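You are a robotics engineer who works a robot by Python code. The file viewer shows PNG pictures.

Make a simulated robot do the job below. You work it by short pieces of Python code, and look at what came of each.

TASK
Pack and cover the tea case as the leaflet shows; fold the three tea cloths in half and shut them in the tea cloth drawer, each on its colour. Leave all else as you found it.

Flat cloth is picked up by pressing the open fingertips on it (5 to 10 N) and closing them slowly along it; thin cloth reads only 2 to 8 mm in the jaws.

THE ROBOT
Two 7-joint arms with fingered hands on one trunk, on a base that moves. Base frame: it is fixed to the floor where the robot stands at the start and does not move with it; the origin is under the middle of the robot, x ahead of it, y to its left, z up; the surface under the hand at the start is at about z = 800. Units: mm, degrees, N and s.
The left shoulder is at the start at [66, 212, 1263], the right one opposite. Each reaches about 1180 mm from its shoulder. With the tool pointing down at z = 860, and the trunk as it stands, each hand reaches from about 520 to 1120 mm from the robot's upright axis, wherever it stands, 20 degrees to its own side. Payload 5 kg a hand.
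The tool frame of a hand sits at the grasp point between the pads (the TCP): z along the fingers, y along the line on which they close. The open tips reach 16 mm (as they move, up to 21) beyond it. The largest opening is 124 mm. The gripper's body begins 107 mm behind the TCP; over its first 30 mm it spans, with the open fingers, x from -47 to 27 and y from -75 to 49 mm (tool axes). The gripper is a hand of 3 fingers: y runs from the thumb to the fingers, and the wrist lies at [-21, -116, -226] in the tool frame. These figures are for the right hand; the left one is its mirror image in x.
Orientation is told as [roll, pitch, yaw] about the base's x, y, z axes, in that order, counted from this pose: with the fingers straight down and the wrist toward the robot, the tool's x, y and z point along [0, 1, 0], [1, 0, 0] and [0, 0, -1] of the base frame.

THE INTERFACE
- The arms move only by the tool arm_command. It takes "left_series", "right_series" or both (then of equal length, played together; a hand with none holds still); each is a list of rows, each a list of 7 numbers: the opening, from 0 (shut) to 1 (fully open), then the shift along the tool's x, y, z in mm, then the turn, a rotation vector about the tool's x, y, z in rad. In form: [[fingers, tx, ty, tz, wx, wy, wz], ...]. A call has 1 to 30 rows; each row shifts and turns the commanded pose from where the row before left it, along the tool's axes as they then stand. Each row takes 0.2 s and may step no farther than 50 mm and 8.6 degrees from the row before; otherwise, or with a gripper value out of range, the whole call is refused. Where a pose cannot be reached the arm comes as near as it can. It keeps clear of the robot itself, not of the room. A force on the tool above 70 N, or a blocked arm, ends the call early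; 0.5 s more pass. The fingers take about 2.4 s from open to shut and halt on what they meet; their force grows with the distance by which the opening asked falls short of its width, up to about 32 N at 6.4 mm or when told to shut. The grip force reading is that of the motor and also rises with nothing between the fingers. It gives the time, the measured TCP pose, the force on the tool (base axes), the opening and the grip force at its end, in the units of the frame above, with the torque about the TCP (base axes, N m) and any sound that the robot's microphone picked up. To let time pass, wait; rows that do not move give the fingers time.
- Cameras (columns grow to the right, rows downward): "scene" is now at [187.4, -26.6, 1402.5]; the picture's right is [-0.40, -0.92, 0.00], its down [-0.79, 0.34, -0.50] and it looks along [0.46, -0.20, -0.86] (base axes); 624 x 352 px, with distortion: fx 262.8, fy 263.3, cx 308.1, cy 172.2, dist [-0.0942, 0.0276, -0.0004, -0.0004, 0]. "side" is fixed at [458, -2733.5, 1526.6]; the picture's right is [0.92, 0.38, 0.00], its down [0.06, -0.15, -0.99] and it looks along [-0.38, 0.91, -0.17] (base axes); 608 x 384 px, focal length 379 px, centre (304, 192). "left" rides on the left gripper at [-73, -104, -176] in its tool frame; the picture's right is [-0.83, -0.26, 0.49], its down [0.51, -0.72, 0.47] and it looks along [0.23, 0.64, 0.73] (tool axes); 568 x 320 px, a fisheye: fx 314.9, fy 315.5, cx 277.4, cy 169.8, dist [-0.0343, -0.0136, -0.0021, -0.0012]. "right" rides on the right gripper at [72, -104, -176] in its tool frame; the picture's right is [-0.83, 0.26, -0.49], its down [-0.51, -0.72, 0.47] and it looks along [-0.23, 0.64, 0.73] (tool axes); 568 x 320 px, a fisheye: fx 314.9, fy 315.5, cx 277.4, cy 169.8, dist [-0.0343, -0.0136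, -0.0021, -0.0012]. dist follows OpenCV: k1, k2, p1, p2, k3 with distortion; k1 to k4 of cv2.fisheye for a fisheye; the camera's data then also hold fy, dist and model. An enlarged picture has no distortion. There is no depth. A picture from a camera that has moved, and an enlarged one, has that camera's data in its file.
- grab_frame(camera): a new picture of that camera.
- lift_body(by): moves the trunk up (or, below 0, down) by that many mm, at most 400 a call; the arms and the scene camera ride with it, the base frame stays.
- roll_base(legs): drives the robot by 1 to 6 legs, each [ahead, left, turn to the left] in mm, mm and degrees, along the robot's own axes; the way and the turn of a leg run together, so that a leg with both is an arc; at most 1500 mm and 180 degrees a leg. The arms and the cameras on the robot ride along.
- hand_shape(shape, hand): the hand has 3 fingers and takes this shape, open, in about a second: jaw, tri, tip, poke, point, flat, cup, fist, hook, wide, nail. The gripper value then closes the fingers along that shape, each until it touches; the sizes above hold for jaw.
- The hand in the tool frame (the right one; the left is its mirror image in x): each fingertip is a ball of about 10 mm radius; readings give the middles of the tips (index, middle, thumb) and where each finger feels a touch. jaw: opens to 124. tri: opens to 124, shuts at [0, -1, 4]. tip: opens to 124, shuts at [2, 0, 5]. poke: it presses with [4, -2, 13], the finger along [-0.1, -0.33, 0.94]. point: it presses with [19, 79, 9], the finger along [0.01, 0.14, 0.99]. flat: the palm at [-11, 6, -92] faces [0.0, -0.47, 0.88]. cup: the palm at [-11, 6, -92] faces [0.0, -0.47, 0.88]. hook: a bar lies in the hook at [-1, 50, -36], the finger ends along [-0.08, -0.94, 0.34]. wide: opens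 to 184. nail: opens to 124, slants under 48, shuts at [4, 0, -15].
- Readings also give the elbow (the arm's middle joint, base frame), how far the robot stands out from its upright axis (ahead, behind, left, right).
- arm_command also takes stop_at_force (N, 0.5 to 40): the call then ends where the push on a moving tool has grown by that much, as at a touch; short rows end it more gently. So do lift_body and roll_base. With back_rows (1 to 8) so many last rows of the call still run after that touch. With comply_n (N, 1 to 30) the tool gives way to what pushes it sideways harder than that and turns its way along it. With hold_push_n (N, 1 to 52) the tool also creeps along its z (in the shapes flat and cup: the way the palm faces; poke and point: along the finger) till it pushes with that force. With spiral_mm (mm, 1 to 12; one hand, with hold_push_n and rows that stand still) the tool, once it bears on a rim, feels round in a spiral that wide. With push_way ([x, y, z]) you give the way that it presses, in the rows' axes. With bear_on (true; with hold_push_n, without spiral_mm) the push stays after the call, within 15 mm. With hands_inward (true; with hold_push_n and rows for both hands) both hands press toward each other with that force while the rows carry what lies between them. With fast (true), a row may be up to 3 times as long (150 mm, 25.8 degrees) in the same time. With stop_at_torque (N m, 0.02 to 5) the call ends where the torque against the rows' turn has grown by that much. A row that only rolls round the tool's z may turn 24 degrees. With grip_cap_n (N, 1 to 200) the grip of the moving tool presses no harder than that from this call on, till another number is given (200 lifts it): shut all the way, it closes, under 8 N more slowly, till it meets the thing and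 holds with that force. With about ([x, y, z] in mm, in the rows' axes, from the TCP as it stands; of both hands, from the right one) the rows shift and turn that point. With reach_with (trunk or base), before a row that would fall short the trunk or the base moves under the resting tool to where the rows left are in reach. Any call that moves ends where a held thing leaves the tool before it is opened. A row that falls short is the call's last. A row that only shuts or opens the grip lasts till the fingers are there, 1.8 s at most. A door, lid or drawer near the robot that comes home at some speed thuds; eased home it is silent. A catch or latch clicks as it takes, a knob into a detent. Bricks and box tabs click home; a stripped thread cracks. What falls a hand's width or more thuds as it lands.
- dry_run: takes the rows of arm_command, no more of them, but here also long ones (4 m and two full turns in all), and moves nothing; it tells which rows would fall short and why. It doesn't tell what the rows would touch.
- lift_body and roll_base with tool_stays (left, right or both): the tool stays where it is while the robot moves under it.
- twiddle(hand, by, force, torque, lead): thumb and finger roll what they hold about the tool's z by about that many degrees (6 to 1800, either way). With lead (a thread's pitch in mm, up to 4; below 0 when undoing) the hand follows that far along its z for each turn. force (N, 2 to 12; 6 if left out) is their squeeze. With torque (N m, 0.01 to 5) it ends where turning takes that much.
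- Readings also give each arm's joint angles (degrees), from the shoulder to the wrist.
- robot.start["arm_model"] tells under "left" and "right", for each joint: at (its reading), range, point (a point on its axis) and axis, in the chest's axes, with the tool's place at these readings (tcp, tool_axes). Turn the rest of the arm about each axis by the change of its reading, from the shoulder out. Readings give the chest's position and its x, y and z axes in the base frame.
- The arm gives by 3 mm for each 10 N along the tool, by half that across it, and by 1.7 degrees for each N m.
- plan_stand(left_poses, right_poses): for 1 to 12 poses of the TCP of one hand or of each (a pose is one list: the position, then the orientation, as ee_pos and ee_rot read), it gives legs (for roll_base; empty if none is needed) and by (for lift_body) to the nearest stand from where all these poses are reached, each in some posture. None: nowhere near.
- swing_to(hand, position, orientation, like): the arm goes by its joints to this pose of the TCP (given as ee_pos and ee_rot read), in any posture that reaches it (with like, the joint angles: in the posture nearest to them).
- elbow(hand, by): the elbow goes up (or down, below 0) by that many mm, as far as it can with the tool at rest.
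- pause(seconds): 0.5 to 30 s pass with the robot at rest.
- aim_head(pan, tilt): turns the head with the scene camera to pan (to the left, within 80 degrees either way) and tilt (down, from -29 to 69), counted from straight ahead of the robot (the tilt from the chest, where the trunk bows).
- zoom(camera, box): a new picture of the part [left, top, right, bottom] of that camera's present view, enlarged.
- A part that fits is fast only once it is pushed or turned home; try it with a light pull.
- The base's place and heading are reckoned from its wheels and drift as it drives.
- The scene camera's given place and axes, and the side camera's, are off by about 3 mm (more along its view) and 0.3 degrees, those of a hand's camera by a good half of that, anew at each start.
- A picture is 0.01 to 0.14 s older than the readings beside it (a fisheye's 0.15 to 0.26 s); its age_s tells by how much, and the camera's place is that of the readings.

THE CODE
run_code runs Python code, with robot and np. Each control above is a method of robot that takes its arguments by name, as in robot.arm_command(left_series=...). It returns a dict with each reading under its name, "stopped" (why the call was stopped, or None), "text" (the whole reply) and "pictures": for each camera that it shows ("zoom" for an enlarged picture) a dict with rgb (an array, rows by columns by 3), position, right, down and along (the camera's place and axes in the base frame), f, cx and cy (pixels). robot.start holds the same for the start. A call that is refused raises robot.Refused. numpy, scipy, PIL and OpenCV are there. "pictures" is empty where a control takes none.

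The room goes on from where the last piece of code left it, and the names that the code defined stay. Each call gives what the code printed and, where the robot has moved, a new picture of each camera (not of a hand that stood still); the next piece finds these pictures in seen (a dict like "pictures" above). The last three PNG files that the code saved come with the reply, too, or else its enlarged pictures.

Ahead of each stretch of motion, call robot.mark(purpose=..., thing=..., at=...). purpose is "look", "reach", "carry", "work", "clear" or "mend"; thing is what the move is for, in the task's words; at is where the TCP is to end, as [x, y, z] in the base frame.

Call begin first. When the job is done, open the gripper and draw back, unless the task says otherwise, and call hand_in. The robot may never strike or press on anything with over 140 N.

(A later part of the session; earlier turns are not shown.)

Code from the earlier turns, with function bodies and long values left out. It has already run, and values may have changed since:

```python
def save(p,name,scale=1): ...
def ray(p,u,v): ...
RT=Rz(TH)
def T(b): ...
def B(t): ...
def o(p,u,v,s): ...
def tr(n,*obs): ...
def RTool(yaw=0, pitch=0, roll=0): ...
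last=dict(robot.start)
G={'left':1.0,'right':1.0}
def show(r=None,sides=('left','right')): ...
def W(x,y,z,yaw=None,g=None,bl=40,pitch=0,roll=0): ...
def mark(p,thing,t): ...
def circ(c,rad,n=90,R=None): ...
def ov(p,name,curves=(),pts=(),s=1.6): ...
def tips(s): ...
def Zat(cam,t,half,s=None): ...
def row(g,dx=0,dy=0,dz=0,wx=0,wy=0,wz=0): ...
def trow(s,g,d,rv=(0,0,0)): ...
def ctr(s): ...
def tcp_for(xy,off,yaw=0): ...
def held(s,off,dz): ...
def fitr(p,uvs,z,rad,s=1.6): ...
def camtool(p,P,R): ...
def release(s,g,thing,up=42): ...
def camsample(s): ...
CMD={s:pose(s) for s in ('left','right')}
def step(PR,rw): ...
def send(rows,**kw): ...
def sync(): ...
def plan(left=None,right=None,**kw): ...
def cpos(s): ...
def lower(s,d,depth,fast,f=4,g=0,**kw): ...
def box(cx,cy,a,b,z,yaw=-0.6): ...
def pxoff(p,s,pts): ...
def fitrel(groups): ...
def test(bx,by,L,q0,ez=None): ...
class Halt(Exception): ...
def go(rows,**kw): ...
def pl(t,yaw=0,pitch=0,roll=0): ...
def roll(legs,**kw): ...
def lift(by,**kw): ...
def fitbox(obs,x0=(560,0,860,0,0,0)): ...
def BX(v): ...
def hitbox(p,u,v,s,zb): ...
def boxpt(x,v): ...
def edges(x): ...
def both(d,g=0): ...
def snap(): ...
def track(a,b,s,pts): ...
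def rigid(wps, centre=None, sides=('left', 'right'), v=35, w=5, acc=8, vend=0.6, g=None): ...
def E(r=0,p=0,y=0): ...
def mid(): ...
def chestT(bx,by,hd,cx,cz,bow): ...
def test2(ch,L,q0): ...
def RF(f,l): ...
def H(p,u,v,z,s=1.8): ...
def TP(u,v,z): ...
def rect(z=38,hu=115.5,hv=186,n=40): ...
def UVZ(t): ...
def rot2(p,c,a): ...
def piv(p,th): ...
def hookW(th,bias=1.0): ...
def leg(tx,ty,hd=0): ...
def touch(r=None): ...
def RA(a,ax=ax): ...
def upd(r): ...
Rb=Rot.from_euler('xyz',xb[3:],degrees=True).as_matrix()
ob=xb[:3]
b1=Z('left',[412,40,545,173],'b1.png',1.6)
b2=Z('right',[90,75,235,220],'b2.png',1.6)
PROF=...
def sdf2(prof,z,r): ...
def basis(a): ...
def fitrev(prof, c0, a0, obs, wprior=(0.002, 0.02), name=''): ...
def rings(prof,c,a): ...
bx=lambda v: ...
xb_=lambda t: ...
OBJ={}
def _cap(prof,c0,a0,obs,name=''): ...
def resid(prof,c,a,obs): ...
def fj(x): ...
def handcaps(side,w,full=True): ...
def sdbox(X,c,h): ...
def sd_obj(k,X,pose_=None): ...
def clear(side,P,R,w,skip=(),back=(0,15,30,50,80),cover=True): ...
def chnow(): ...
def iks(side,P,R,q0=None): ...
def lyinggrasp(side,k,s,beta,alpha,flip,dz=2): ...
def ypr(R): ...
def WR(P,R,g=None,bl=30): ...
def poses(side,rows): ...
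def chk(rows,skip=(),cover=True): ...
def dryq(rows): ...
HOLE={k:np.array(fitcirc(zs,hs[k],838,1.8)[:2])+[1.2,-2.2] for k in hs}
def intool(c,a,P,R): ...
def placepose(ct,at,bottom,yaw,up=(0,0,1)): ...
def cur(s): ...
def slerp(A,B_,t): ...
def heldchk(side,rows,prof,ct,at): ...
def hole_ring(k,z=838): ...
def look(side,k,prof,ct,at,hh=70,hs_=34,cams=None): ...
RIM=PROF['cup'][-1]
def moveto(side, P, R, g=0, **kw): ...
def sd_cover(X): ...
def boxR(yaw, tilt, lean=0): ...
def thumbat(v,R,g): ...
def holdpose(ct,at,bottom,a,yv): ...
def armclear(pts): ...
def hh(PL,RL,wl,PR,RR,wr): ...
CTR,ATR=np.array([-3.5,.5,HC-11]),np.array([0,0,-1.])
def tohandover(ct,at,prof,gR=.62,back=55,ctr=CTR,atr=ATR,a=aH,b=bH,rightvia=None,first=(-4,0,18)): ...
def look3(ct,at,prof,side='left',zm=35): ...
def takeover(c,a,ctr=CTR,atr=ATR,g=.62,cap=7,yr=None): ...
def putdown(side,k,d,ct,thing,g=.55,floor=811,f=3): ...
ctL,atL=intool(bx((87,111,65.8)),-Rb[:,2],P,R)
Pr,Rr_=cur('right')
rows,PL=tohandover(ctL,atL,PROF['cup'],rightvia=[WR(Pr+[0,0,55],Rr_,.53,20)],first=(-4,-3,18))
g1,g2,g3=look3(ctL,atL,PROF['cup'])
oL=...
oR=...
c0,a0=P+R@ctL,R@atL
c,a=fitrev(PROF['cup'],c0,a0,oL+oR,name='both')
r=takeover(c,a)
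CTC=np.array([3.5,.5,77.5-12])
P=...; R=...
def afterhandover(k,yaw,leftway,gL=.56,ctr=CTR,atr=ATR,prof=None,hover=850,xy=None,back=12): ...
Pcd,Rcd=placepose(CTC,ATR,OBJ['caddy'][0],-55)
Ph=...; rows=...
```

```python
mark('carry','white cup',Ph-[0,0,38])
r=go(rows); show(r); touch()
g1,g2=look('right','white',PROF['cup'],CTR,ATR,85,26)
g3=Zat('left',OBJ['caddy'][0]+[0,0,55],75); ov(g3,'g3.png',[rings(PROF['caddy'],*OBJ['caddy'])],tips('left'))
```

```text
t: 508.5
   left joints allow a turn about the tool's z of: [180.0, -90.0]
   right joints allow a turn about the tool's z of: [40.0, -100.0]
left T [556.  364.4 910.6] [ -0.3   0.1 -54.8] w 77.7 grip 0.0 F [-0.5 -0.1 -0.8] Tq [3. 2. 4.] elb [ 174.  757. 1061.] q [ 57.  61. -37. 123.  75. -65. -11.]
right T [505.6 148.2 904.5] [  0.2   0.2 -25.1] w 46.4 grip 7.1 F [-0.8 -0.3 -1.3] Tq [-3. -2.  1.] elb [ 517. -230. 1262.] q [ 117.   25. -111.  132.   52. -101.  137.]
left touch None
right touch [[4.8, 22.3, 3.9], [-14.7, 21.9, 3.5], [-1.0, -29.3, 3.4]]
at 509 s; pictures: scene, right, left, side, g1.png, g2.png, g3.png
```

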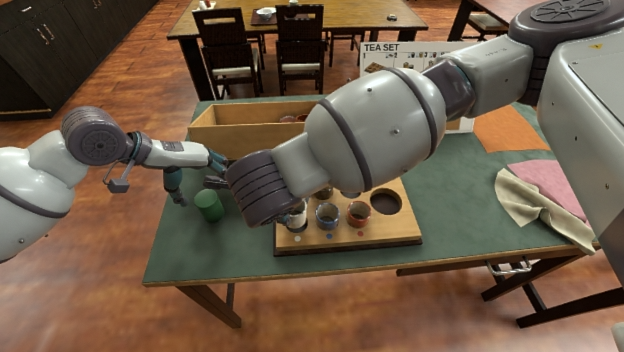

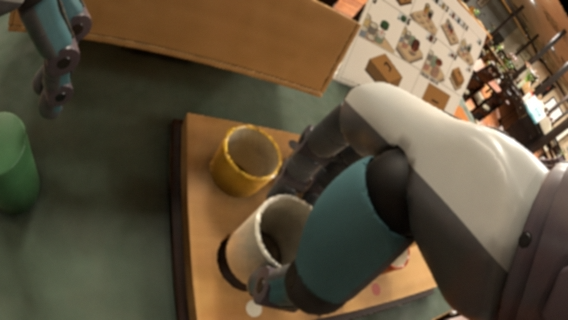

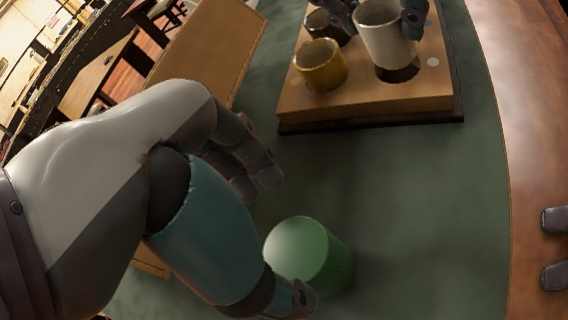

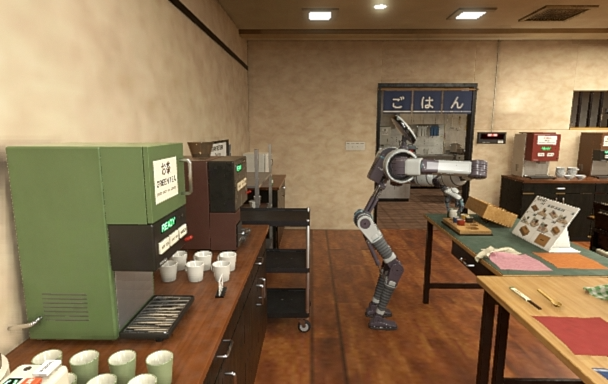

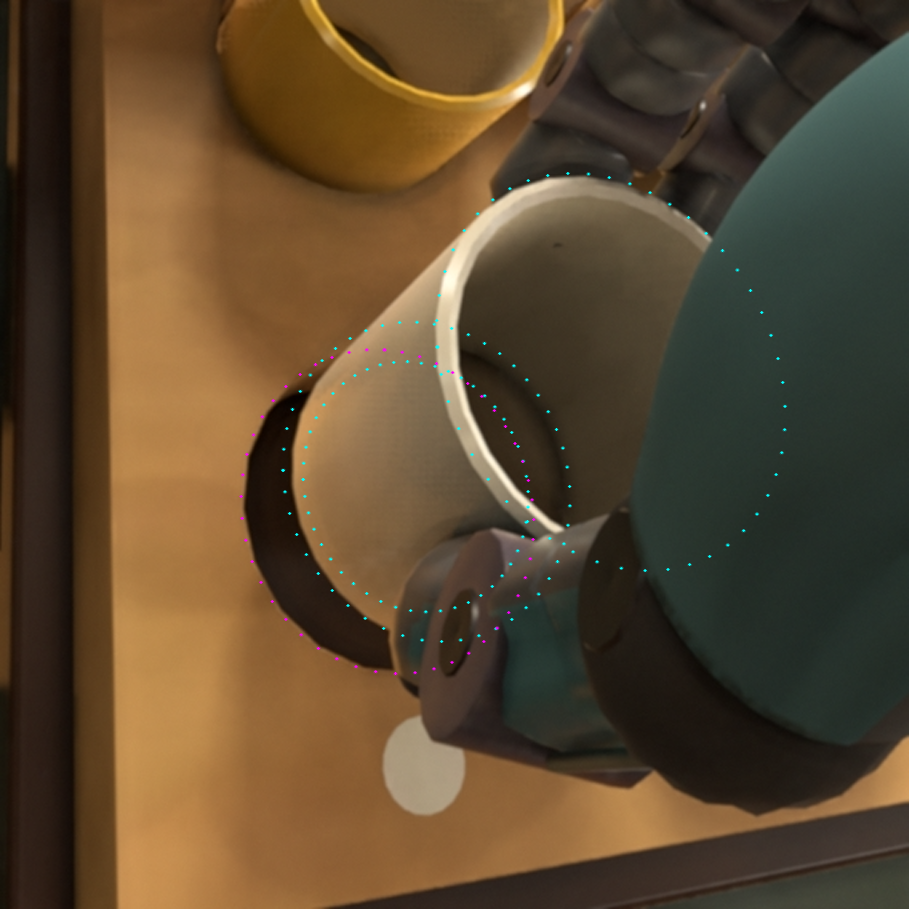

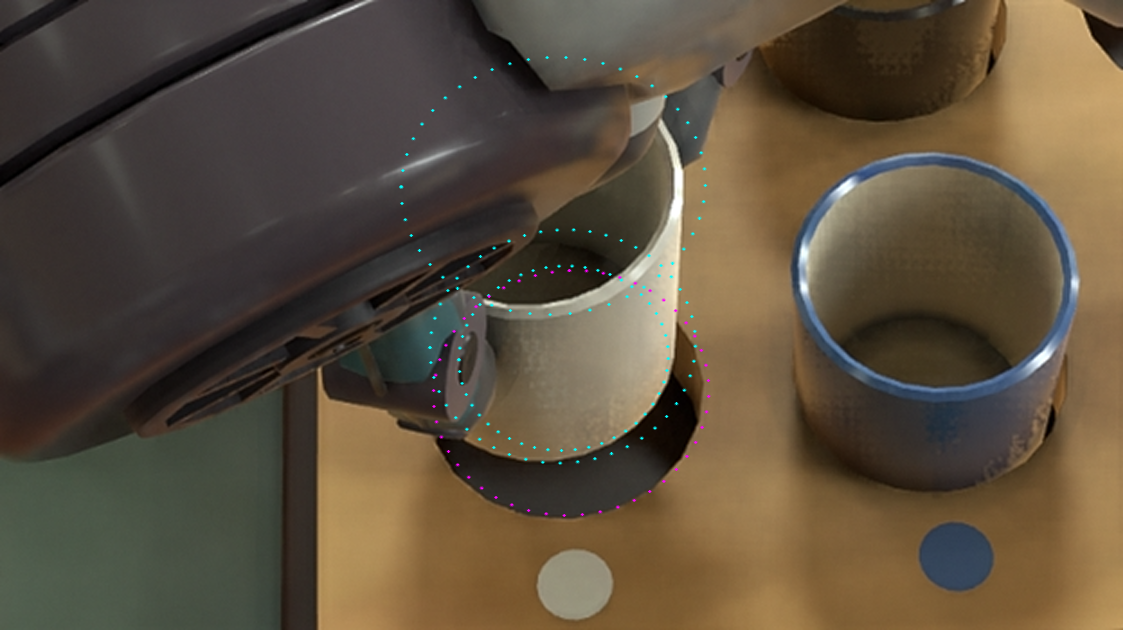

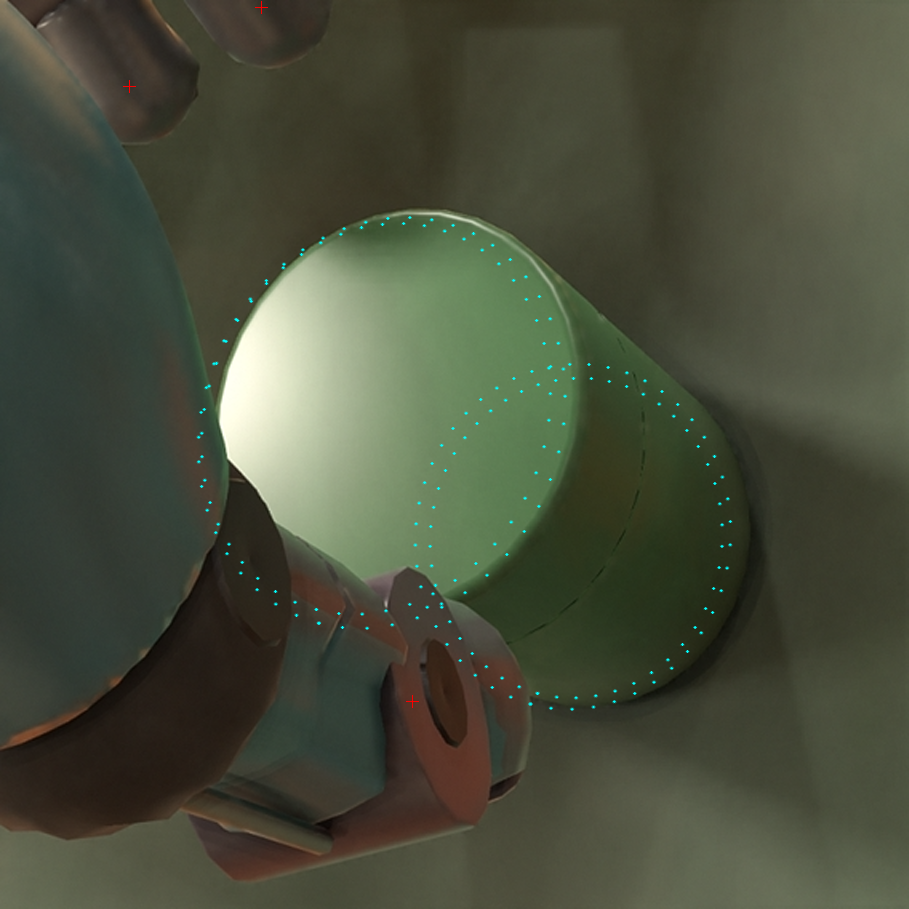

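```python
putdown('right','white',(0,-.7),CTR,'white cup',g=.52)
print(xb_(tr('spout tip',o(b1,388,317,1.6),o(b2,768,396,1.6))))
pc,pa=OBJ['pot']
for side in ('left','right'):
    R=boxR(28,0); P=pc+pa*48; 
    q,e,pts=iks(side,P,R,[90,20,-60,70,40,-100,40]); print(side,'pick',round(e),q.round(0),pts[3].round(0))
    for yaws in ((0,-40,-80,-110,-130,-150),(60,100,140,180,210)):
        qq=q
        for yw in yaws:
            qq,e,pts=iks(side,(558,-92,900),RT.T@RTool(yw),qq); print('   ',yw,round(e),qq.round(0),pts[3].round(0))
```

```text
STOPPED stopped in row 17 (right hand): the force on the tool changed by as much as was asked; the commanded pose now lies on the row's line, as far along as the tool got
   t: 512.8
   right joints allow a turn about the tool's z of: [40.0, -100.0]
   stopped in row 17 (right hand): the force on the tool changed by as much as was asked; the commanded pose now lies on the row's line, as far along as the tool got
right T [505.3 146.5 863.6] [  0.3   0.1 -25.1] w 46.1 grip 6.6 F [-0.1  0.   0.7] Tq [-4. -1. -1.] elb [ 513. -228. 1234.] q [ 114.   24. -114.  130.   48. -100.  138.]
bottom [504.3 143.4 810.1]
   t: 514.2
   right joints allow a turn about the tool's z of: [40.0, -100.0]
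right T [505.3 146.5 863.6] [  0.3   0.2 -25. ] w 64.0 grip 0.1 F [-0.1 -0.4 -0.6] Tq [ 1. -3.  0.] elb [ 513. -228. 1234.] q [ 114.   24. -114.  130.   48. -100.  138.]
left touch None
right touch None
spout tip T [885.  116.9 870.8] [0.6, 0.6]
[  82.7 -124.1   57.3]
left pick 0 [  91.    3.  -60.   60.   33. -103.   67.] [ 480.  352. 1078.]
    0 0 [  80.    3.  -75.  109.   19. -108.   79.] [431. 350. 987.]
    -40 0 [ 83.  12. -75. 111.  35. -82.  46.] [ 438.  424. 1011.]
    -80 0 [ 84.  14. -71. 104.  63. -69.  -2.] [ 440.  440. 1021.]
    -110 0 [ 84.  10. -68.  94.  82. -76. -39.] [ 449.  407. 1025.]
    -130 0 [ 86.   5. -68.  86.  91. -85. -59.] [ 459.  374. 1037.]
    -150 0 [ 88.   1. -70.  79.  96. -95. -77.] [ 469.  336. 1053.]
    60 0 [ 109.   -9. -100.   90.   69. -115.  155.] [ 504.  255. 1200.]
    100 26 [ 135.  -23. -130.   75.  127.  -88.  172.] [ 458.  149. 1383.]
    140 93 [ 140.  -23. -145.   73.  164.  -79.  172.] [ 450.  155. 1415.]
    180 222 [ 131.  -17. -142.   64.  164.  -85.  172.] [ 484.  198. 1354.]
    210 310 [ 118.   18. -125.   98.  164.  -32.  172.] [ 494.  483. 1262.]
right pick 0 [ 84.  21. -49.  70.  59. -84.  10.] [ 466. -207. 1045.]
    0 0 [ 43.  54. -27. 136.  31. -89.  52.] [ 192. -451.  986.]
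    -40 0 [  63.   52.  -51.  134.   26. -115.   97.] [ 285. -429. 1021.]
    -80 0 [ 108.   49. -100.  125.   64. -115.  158.] [ 408. -403. 1208.]
    -110 46 [ 107.   48.  -96.  115.   81. -115.  172.] [ 412. -399. 1207.]
    -130 66 [ 143.   28. -147.  104.  121.  -82.  172.] [ 462. -272. 1431.]
    -150 103 [ 140.   31. -147.   96.  133.  -85.  172.] [ 461. -291. 1409.]
    60 0 [ 58.  69. -42. 124.  79. -57. -13.] [ 203. -513. 1111.]
    100 0 [ 63.  60. -42. 112. 100. -78. -58.] [ 255. -476. 1073.]
    140 0 [  72.   51.  -48.  104.  104. -103.  -89.] [ 321. -426. 1056.]
    180 0 [  86.   48.  -67.  102.  103. -115. -119.] [ 379. -401. 1105.]
    210 0 [ 102.   47.  -89.  106.  100. -115. -144.] [ 415. -389. 1178.]
at 514 s; pictures: scene, right, side
```

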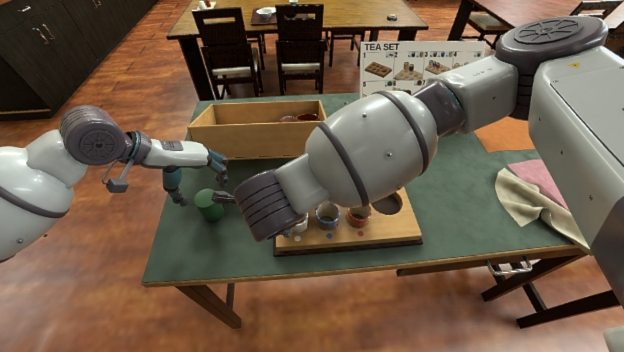

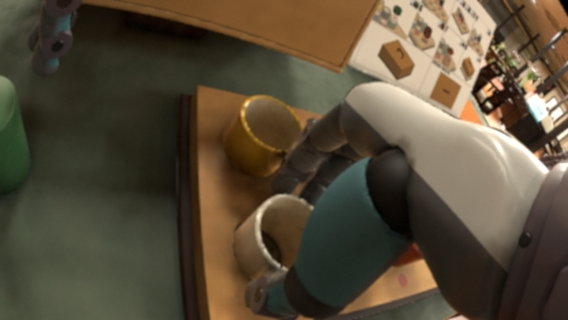

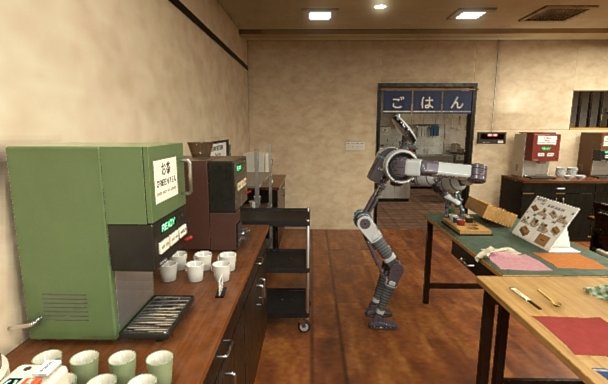

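```python
ob_=[(g3,1.6,[(218,410),(245,320),(310,248),(420,209),(500,232),(560,277),(640,352),(710,415),(748,500),(735,600),(680,670),(600,706)])]
c,a=fitrev(PROF['caddy'],*OBJ['caddy'],ob_,wprior=(.05,3),name='caddy'); OBJ['caddy']=(np.array([c[0]+(c[2]-800)*0,c[1],800.]),np.array([0,0,1.]))
Pcd,Rcd=placepose(CTC,ATR,OBJ['caddy'][0],-55); sync(); G['left']=.63; G['right']=.52; Pr,Rr_=cur('right')
rows=plan(right=[WR(Pr+[0,0,60],Rr_,.53,20),W(590,-60,985,-5,.55,80),W(660,-290,1020,15,.5,pitch=10)],left=[WR(Pcd+[0,0,25],Rcd,.62,5),WR(Pcd,Rcd,.6)]); chk(rows); dryq(rows)
mark('reach','green caddy',Pcd)
r=go(rows); show(r)
r=go({'left':[row(0),row(0),row(0)]},grip_cap_n=9); show(r,('left',)); touch()
```

```text
caddy bottom [556.4, 367.4, 801.2] axis [0.0, -0.0, 1.0] rms 0.18 max 0.3
left 16 rows; nearest {'caddy': (9.3, 16)}
right 16 rows; nearest {'yellow': (6.1, 1), 'black': (17.0, 1), 'blue': (16.2, 1), 'white': (4.6, 1)}
hand to hand 102 row 2
{'left': 16, 'right': 16} ['every row is in reach']
   t: 517.9
   left joints allow a turn about the tool's z of: [180.0, -100.0]
   right joints allow a turn about the tool's z of: [160.0, -180.0]
left T [552.4 367.5 865.3] [ -0.3   0.1 -54.8] w 76.0 grip 0.0 F [0.9 0.5 0.1] Tq [-3. -2. -1.] elb [ 160.  754. 1048.] q [ 54.  60. -39. 121.  72. -62. -13.]
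right T [ 658.9 -289.9 1023. ] [-0.2  9.9 15. ] w 62.5 grip 0.1 F [-0.3 -0.2 -0.2] Tq [-3.  1. -1.] elb [ 203. -535. 1291.] q [ 137.   79. -114.  110.   84.  -61.   21.]
   t: 520.0
   left joints allow a turn about the tool's z of: [180.0, -100.0]
left T [552.5 367.5 865.4] [ -0.3   0.1 -54.8] w 46.9 grip 9.3 F [ 0.4 -0.1 -0.8] Tq [-4.  3.  2.] elb [ 160.  754. 1048.] q [ 54.  60. -39. 121.  72. -61. -13.]
left touch [[-7.5, 25.5, 5.7], [14.1, 26.3, 5.5], [1.7, -29.4, 4.2]]
right touch None
at 520 s; pictures: scene, right, left, side
```

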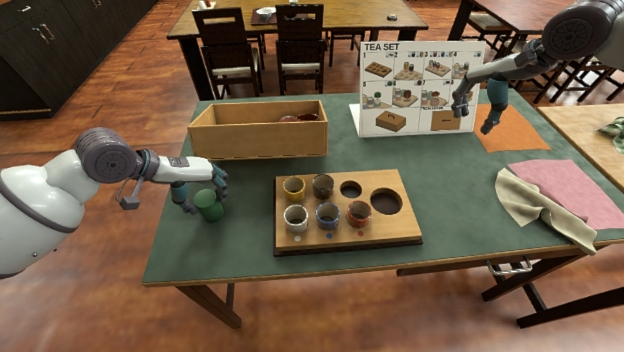

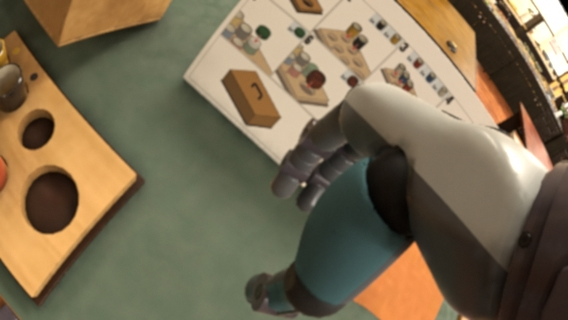

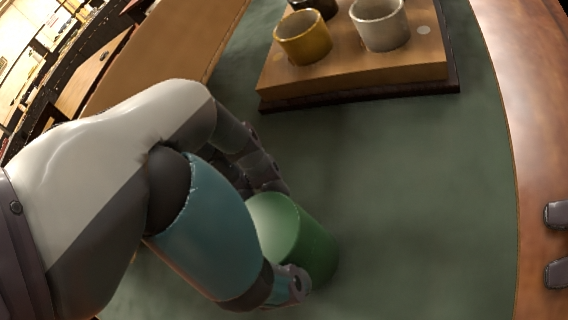

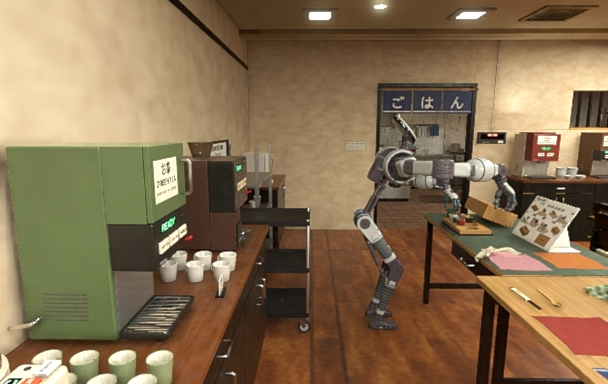

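```python
OBJ.pop('caddy'); CTC=np.array([3.5,-1,65.4]); G['left']=0
Ph,Rh=placepose(CTC,ATR,(*(HOLE['caddy']+[0,1.5]),849),-40); P0,R0c=cpos('left'),RT.T@CMD['left'][1]
rows=plan(left=[WR(P0+[0,0,105],R0c,0,60),WR((578,130,985),slerp(R0c,Rh,.7),0,80),WR(Ph+[0,0,62],Rh,0,30),WR(Ph,Rh,0)]); chk(rows); heldchk('left',rows,PROF['caddy'],CTC,ATR); dryq(rows)
mark('carry','green caddy',Ph-[0,0,37])
r=go(rows); show(r,('left',)); touch()
g1,g2=look('left','caddy',PROF['caddy'],CTC,ATR,85,26)
```

```text
left 15 rows; nearest {}
hand to hand 211 row 12
held {'black': (18.9, 13)}
{'left': 15} ['every row is in reach']
   t: 523.5
   left joints allow a turn about the tool's z of: [210.0, -50.0]
left T [598.3  -5.5 914.1] [  0.    0.  -39.9] w 47.6 grip 9.2 F [-0.9  0.  -0.3] Tq [-3. -1.  2.] elb [390. 470. 964.] q [ 74.  17. -60. 114.  36. -85.  32.]
left touch [[-5.6, 25.3, 5.0], [14.6, 25.2, 5.3], [1.1, -29.1, 3.8]]
right touch None
at 523 s; pictures: scene, left, side, g1.png, g2.png
```

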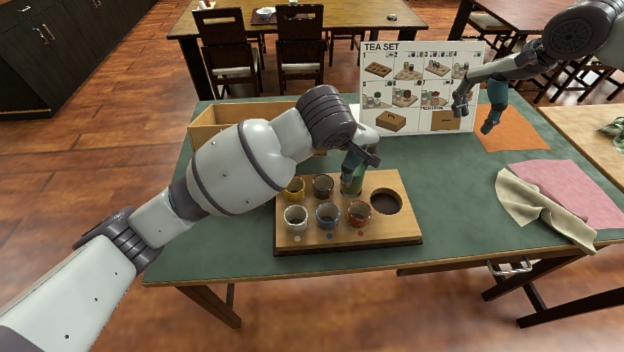

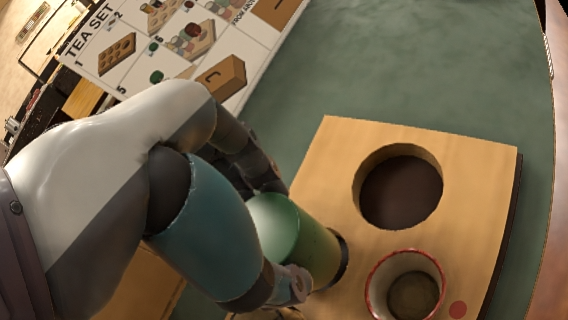

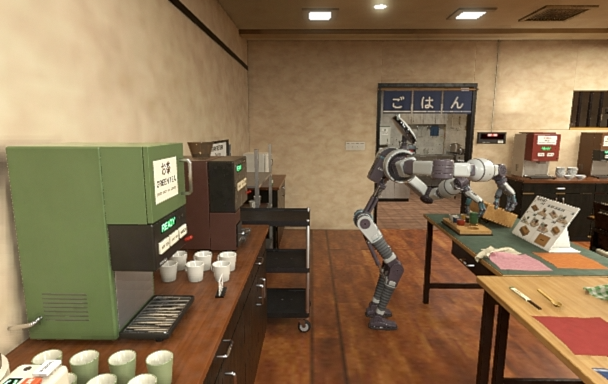

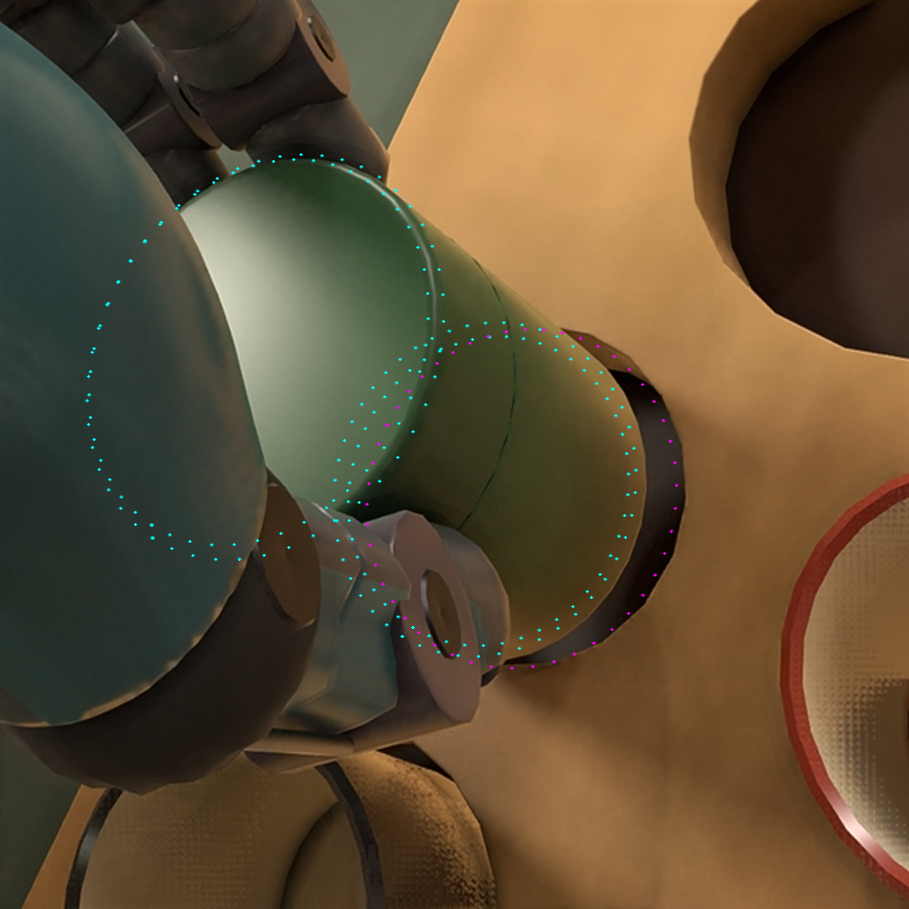

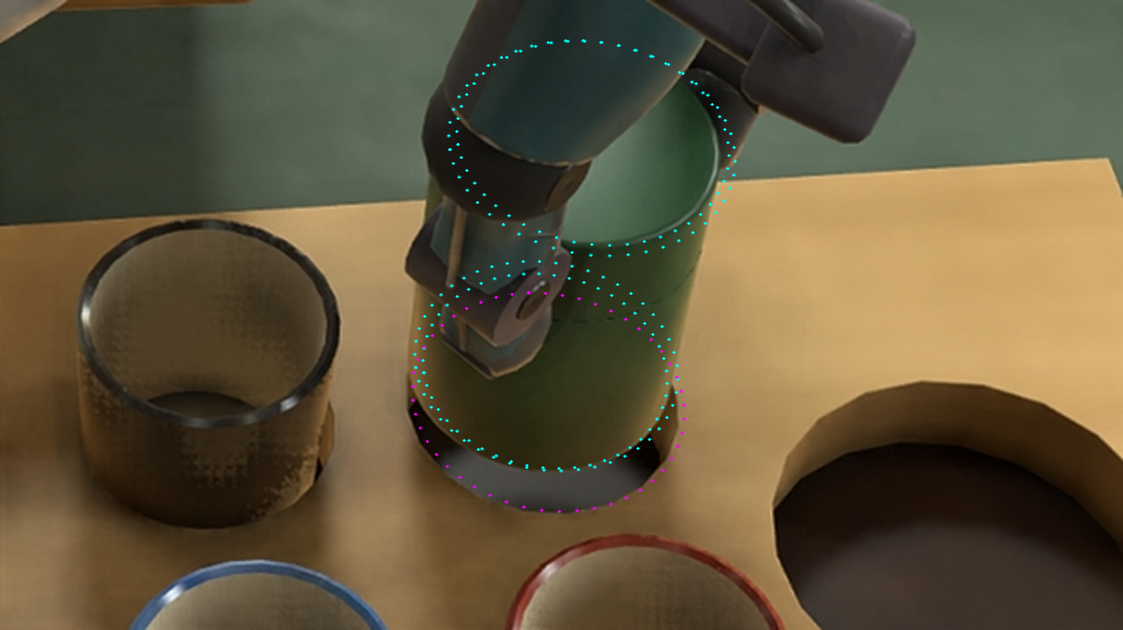

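```python
import inspect
print(cur('left'),cur('right'))
```

```text
(array([598.3,  -5.5, 914.1]), array([[ 0.6,  0.8,  0. ],
       [ 0.8, -0.6,  0. ],
       [ 0. ,  0. , -1. ]])) (array([ 659., -290., 1022.]), array([[-0.3,  1. , -0.2],
       [ 1. ,  0.3, -0.1],
       [-0. , -0.2, -1. ]]))
at 523 s; pictures: none, as the robot has not moved
```

```python
mark('carry','green caddy',(598.6,-5.8,877))
putdown('left','caddy',(0.3,-0.3),CTC,'green caddy',g=.56)
```

```text
STOPPED stopped in row 16 (left hand): the force on the tool changed by as much as was asked; the commanded pose now lies on the row's line, as far along as the tool got
   t: 527.2
   left joints allow a turn about the tool's z of: [210.0, -60.0]
   stopped in row 16 (left hand): the force on the tool changed by as much as was asked; the commanded pose now lies on the row's line, as far along as the tool got
left T [598.4  -7.  879.5] [ -0.1  -0.1 -39.9] w 47.4 grip 9.1 F [ 0.  -1.3  0.5] Tq [-3.  0. -2.] elb [379. 475. 950.] q [ 72.  18. -62. 112.  34. -82.  31.]
bottom [599.9  -3.8 814.1]
   t: 528.7
   left joints allow a turn about the tool's z of: [210.0, -60.0]
left T [598.6  -6.5 879.5] [  0.    0.  -39.9] w 69.7 grip 0.0 F [-0.8  0.1  0. ] Tq [0. 0. 2.] elb [379. 475. 950.] q [ 72.  18. -62. 112.  34. -82.  31.]
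left touch None
right touch None
at 529 s; pictures: scene, left, side
```

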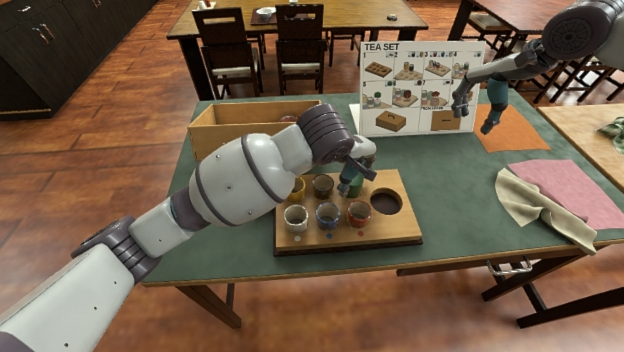

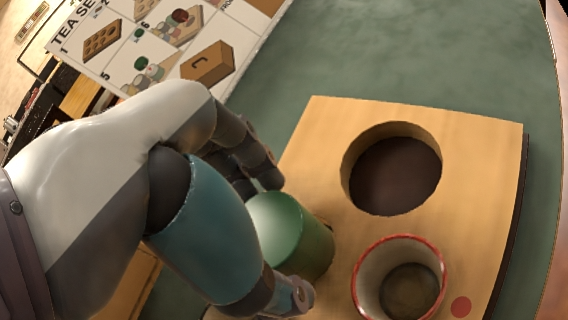

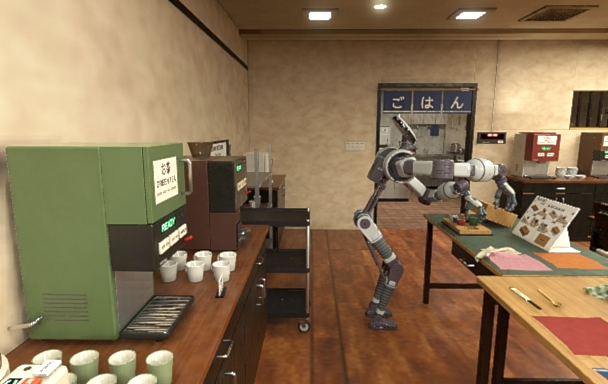

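```python
c,a=OBJ['pot']; print(xb_(c),Rb.T@a, xb_(OBJ['lid'][0]),Rb.T@OBJ['lid'][1])
g=Zat('side',bx((30,-137,60)),60); save(g,'g1.png',1.8) if False else None
```

```text
[  30.5 -137.4    3.3] [ 0. -0.  1.] [ 80.  -78.2  31.6] [ 0.2  0.  -1. ]
at 529 s; pictures: 800_zoom.png
```

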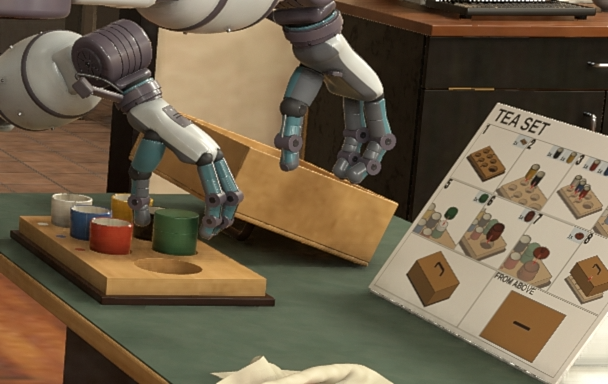

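```python
from scipy.optimize import minimize
def sd_spout(X,az=15,pc=None):
    pc=xb_(OBJ['pot'][0]) if pc is None else pc
    u=np.array([np.cos(np.radians(az)),np.sin(np.radians(az)),0]); q=(X-ob)@Rb
    S=np.array([pc+u*(37+17*t)+[0,0,26+28*t] for t in np.linspace(0,1,9)]); r=np.linspace(9,6.5,9)
    return (np.linalg.norm(q[:,None]-S[None],axis=2)-r).min(1)
def potclear(P,R,w,az=15):
    pts,rs,ids=handcaps('left',w); X=np.concatenate([P+(pts-[0,0,b])@R.T for b in (0,12,25,40,60,90)]); rr=np.tile(rs,6)
    return dict(cover=(sd_cover(X)-rr).min(),pot=(sd_obj('pot',X)-rr).min(),lid=(sd_obj('lid',X)-rr).min(),spout=(sd_spout(X,az)-rr).min())
def potcontacts(P,R):
    out=[]; pc=xb_(OBJ['pot'][0])
    for x,z,sg in ((-8.5,5,1),(16,5,1),(0,3,-1)):
        ts=np.linspace(75,15,241); X=P+np.stack([np.full_like(ts,x),sg*ts,np.full_like(ts,z)],1)@R.T
        d=sd_obj('pot',X)-10; i=np.argmax(d<0); q=xb_(X[i])-pc
        out.append((ts[i],np.degrees(np.arctan2(q[1],q[0]))%360,q[2],sd_spout(X[i:i+1])[0]-10,sd_obj('lid',X[i:i+1])[0]-10))
    return np.array(out)
def cost(x):
    P=bx(x[:3]); R=boxR(*x[3:6]); w=x[6]; c=potclear(P,R,w); k=potcontacts(P,R)
    nd=abs((k[2,1]-180)-(k[0,1]+k[1,1])/2)
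    m=min(c['cover']-1,c['pot']+1,c['lid']+1,c['spout']+1,k[0,3]+2)
    return -min(m,5)+0.12*nd+0.25*max(0,k[:2,2].max()-38)+0.25*max(0,k[2,2]-34)+.3*max(0,24-k[2,2])+0.05*abs(k[2,0]-k[:2,0].mean())+.01*(abs(x[4])+abs(x[5]))
best=[]
rng=np.random.default_rng(0)
for i in range(10):
    x0=np.array([25,-130,42,36,0,-12,96.])+rng.normal(size=7)*[2,2,3,4,4,4,2]
    s=minimize(cost,x0,method='Nelder-Mead',options=dict(maxfev=900,initial_simplex=x0+np.vstack([np.zeros(7),np.diag([3,3,3,5,5,5,4])])))
    best.append((s.fun,s.x))
best.sort(key=lambda t:t[0])
for f_,x in best[:4]:
    P=bx(x[:3]); R=boxR(*x[3:6]); print(round(f_,2),x.round(1),{k:round(v,1) for k,v in potclear(P,R,x[6]).items()}); print(potcontacts(P,R).round(1)); q,e,pts=iks('left',P,R); print(q.round(),round(e,1),armclear(pts),ypr(R))
```

```text
1.61 [  21.1 -126.2   46.2   32.     9.8   -1.1   91.6] {'cover': np.float64(6.2), 'pot': np.float64(4.0), 'lid': np.float64(4.0), 'spout': np.float64(4.4)}
[[ 52.2  38.6  46.    3.    4.4]
 [ 42.8  68.2  42.1  24.8   4.4]
 [ 47.2 195.9  33.7  68.8  76.4]]
[  83.    5.  -54.   72.   19. -105.   72.] 0.0 {} [ 5. 10. 34.]
1.65 [  23.3 -126.2   44.3   33.1   13.5   -1.3   89. ] {'cover': np.float64(6.0), 'pot': np.float64(4.0), 'lid': np.float64(4.0), 'spout': np.float64(4.5)}
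[[ 50.2  38.5  46.7   3.    5.1]
 [ 41.5  67.6  41.5  24.3   3.7]
 [ 50.5 198.9  28.9  68.6  76.9]]
[  82.    5.  -54.   75.   16. -104.   74.] 0.0 {} [ 3.  7. 35.]
1.77 [  20.4 -126.1   45.9   31.6    9.7   -0.8   92.9] {'cover': np.float64(6.3), 'pot': np.float64(4.0), 'lid': np.float64(4.0), 'spout': np.float64(4.4)}
[[ 52.8  38.7  45.8   3.1   4.3]
 [ 43.   68.5  42.   25.    4.4]
 [ 46.5 195.   33.4  68.7  76.1]]
[  83.    5.  -54.   73.   19. -105.   72.] 0.0 {} [ 5. 10. 34.]
1.95 [  23.8 -126.2   47.8   33.8    9.    -1.9   87.5] {'cover': np.float64(6.0), 'pot': np.float64(4.0), 'lid': np.float64(4.0), 'spout': np.float64(4.7)}
[[ 49.5  38.6  46.1   3.    4.5]
 [ 41.   67.9  42.4  24.6   4.7]
 [ 50.  199.3  36.   68.8  77.6]]
[  84.    4.  -53.   71.   20. -105.   73.] 0.0 {} [ 5. 11. 36.]
at 529 s; pictures: none, as the robot has not moved
```

```python
xg=np.array([22,-126.2,45,32.5,11,-1,92.]); Pg,Rg=bx(xg[:3]),boxR(*xg[3:6]); gP=xg[6]/124
sync(); G['left']=.56; P0,R0c=cur('left')
Ph=Pg-Rg[:,2]*52
rows=plan(left=[WR(P0+[0,0,45],R0c,.56,15),WR((660,15,1005),slerp(R0c,Rg,.35),.65,50),WR(Pg-Rg[:,2]*125+[-10,-8,0],slerp(R0c,Rg,.9),gP,40),WR(Ph,Rg,gP)],v=32,w=6)
chk(rows); dryq(rows); print(Ph)
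```

```text
left 17 rows; nearest {'black': (24.1, 1), 'caddy': (5.3, 1), 'cover': (9.0, 17)}
hand to hand 157 row 7
{'left': 17} ['every row is in reach']
[833.1 114.2 932.3]
at 529 s; pictures: scene, side
```

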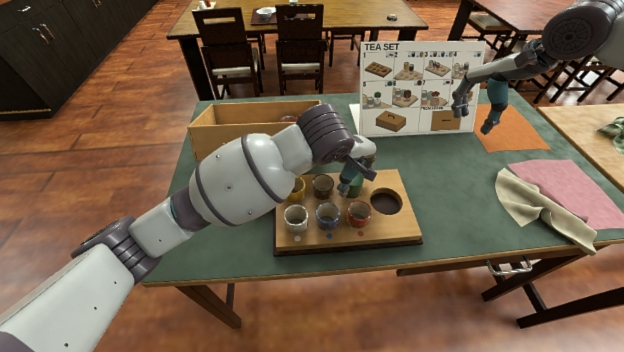

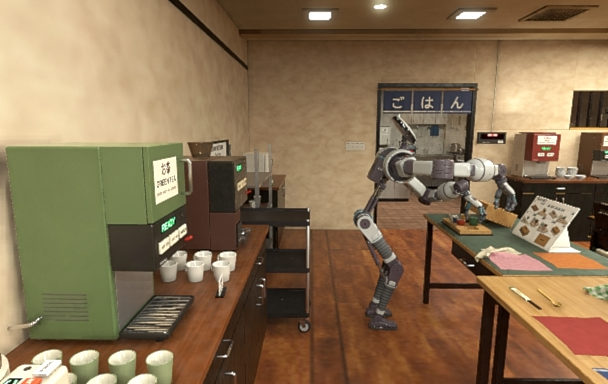

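```python
mark('reach','teapot',Pg)
try:
    r=go(rows); show(r)
except Halt as e: print('HALT',e)
def spoutpts(az=15,pc=None):
    pc=xb_(OBJ['pot'][0]) if pc is None else pc; u=np.array([np.cos(np.radians(az)),np.sin(np.radians(az)),0])
    return np.array([B(bx(pc+u*(37+17*t)+[0,0,26+28*t])) for t in np.linspace(0,1,9)])
g1=Zat('left',bx((45,-120,45)),95); ov(g1,'g1.png',[rings(PROF['pot'],*OBJ['pot']),rings(PROF['lid'],*OBJ['lid']),spoutpts()]); save(g1,'g3.png',1.6)
g2=Zat('scene',bx((45,-120,65)),55); ov(g2,'g2.png',[rings(PROF['pot'],*OBJ['pot']),rings(PROF['lid'],*OBJ['lid']),spoutpts()],s=1.8)
```

```text
t: 532.6
   left joints allow a turn about the tool's z of: [150.0, -70.0]
left T [832.4 114.6 930.8] [ 4.6  9.  34.3] w 93.5 grip 0.1 F [ 0.7 -0.3  0.3] Tq [2. 3. 1.] elb [ 487.  414. 1115.] q [  96.   10.  -70.   73.   39. -102.   82.]
right T [ 658.9 -289.6 1022.1] [-0.5  9.9 14.8] w 62.5 grip 0.1 F [-0.4 -0.4 -0.2] Tq [-3. -1.  3.] elb [ 203. -535. 1291.] q [ 137.   79. -114.  110.   84.  -61.   21.]
at 533 s; pictures: scene, left, side, g1.png, g3.png, g2.png
```

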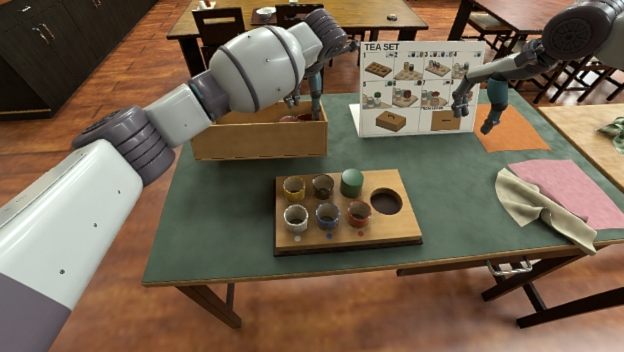

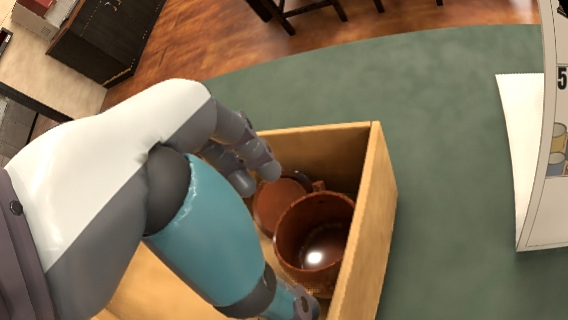

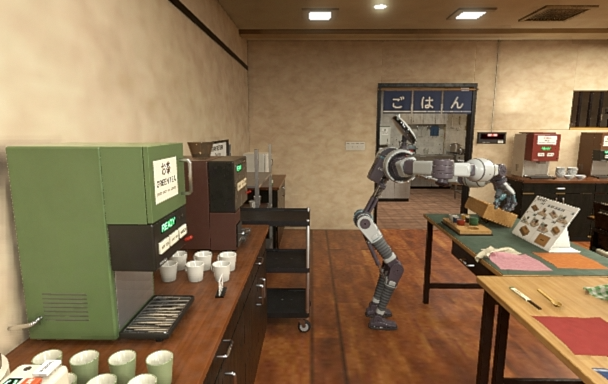

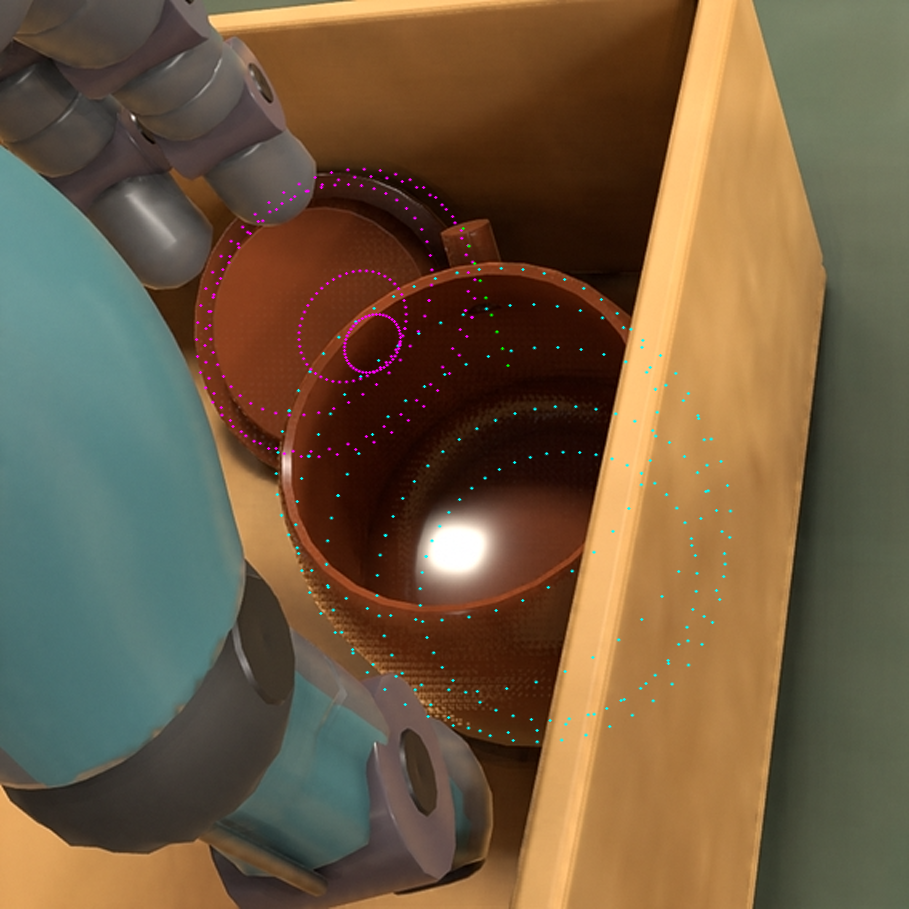

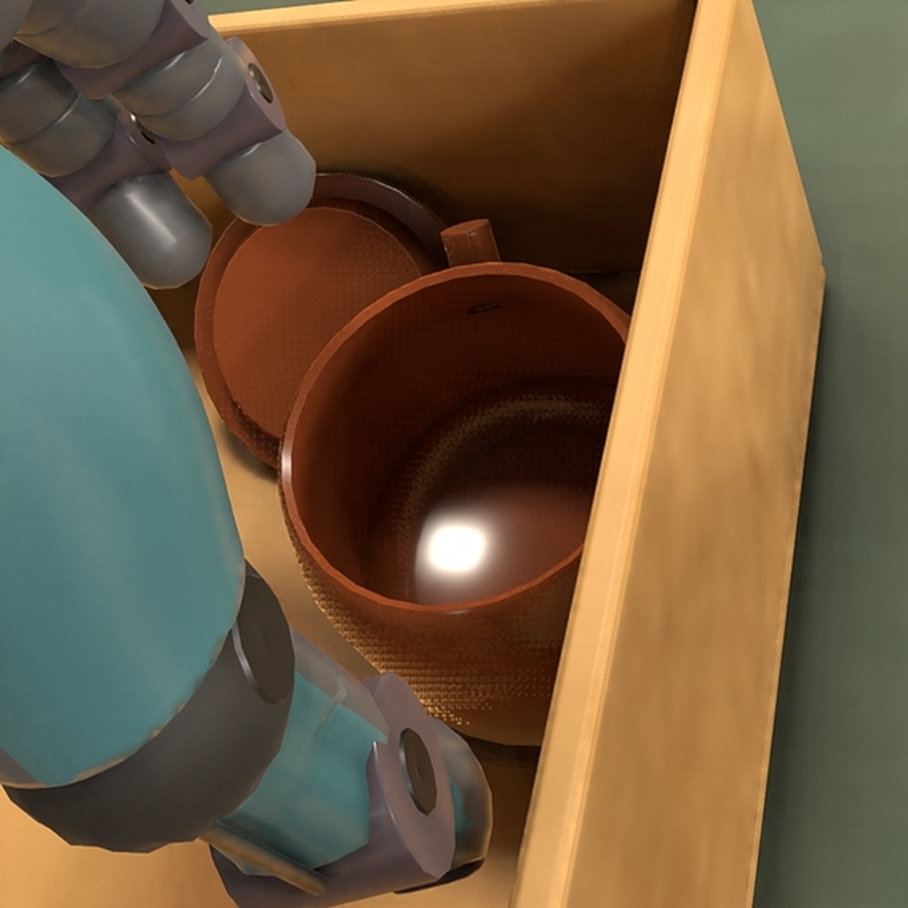

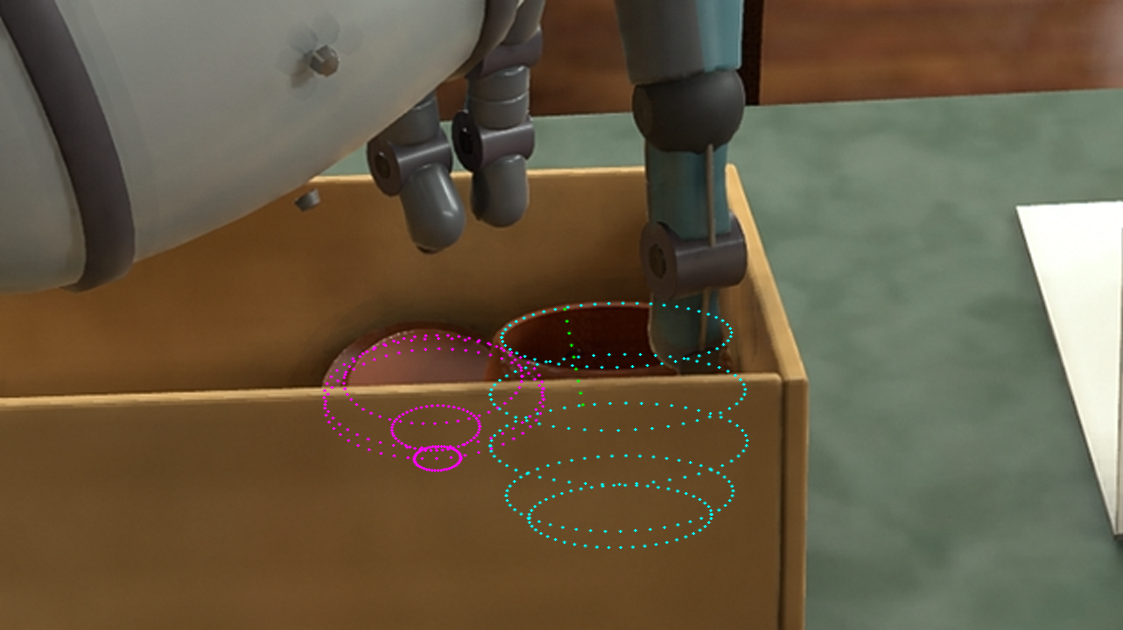

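```python
fl=[(322,174),(355,175),(390,186),(420,205),(442,228),(228,232),(205,272),(195,320),(200,370),(220,415),(250,450),(275,468)]
pl=[(310,207),(350,211),(390,232),(422,272),(260,227),(228,265),(213,315),(220,365),(245,405),(278,435)]
fs=[(380,331),(420,323),(460,329),(340,360),(324,385)]
for rf,rp,zp in ((37,30,-5),(37,31,-6),(38,31,-6),(38,32,-7),(37,32,-5)):
    cl,al=fitrev(PROF['lid'],*OBJ['lid'],[(g1,1.6,fl,(1,rf)),(g1,1.6,pl,(zp,rp)),(g2,1.8,fs,(1,rf))],name=str((rf,rp,zp))); print('   box',xb_(cl),(Rb.T@al).round(2).tolist())
rim=[(281,460),(292,405),(330,345),(390,296),(450,268),(510,262),(570,277),(620,308),(296,540),(340,590),(400,611),(470,609),(540,585),(580,556)]
rs_=[(497,338),(540,311),(620,301),(560,364),(610,368),(515,352)]
cp,ap=fitrev(PROF['pot'],*OBJ['pot'],[(g1,1.6,rim,(60.5,36.4)),(g2,1.8,rs_,(60.5,36.4)),(g1,1.6,[(310,595),(350,655),(470,735),(520,745)])],wprior=(.05,.3),name='pot'); print(xb_(cp),(Rb.T@ap).round(3).tolist())
# wall's inner top edge
for u,v in [(697,5),(640,265),(590,520),(545,750),(515,890)]:
    O,D=ray(*o(g1,u,v,1.6)); O=xb_(T(O)); D=Rb.T@T(D); print((O+D*(100-O[2])/D[2]).round(1))
```

```text
(37, 30, -5) bottom [866.8, 162.8, 843.8] axis [0.242, 0.166, -0.956] rms 0.78 max 1.9
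   box [ 76.5 -77.8  25.9] [0.57, 0.16, -0.8]
(37, 31, -6) bottom [866.4, 162.6, 842.1] axis [0.302, 0.233, -0.924] rms 1.29 max 2.9
   box [ 76.7 -78.   24.3] [0.62, 0.22, -0.75]
(38, 31, -6) bottom [866.3, 163.1, 841.5] axis [0.299, 0.163, -0.94] rms 0.99 max 2.8
   box [ 76.9 -77.5  23.6] [0.62, 0.15, -0.77]
(38, 32, -7) bottom [866.1, 162.8, 840.2] axis [0.345, 0.221, -0.912] rms 1.49 max 4.0
   box [ 77.1 -77.7  22.3] [0.65, 0.21, -0.73]
(37, 32, -5) bottom [866.2, 162.5, 841.2] axis [0.34, 0.27, -0.901] rms 1.67 max 4.1
   box [ 76.8 -78.1  23.3] [0.65, 0.26, -0.72]
pot bottom [817.8, 101.3, 839.0] axis [0.384, 0.018, 0.923] rms 0.63 max 1.4
[  30.9 -137.9    3.4] [0.028, 0.009, 1.0]
[  98.6 -180.3  100. ]
[  42.6 -179.4  100. ]
[   0.4 -179.5  100. ]
[ -29.9 -179.7  100. ]
[ -45.8 -179.4  100. ]
at 533 s; pictures: none, as the robot has not moved
```

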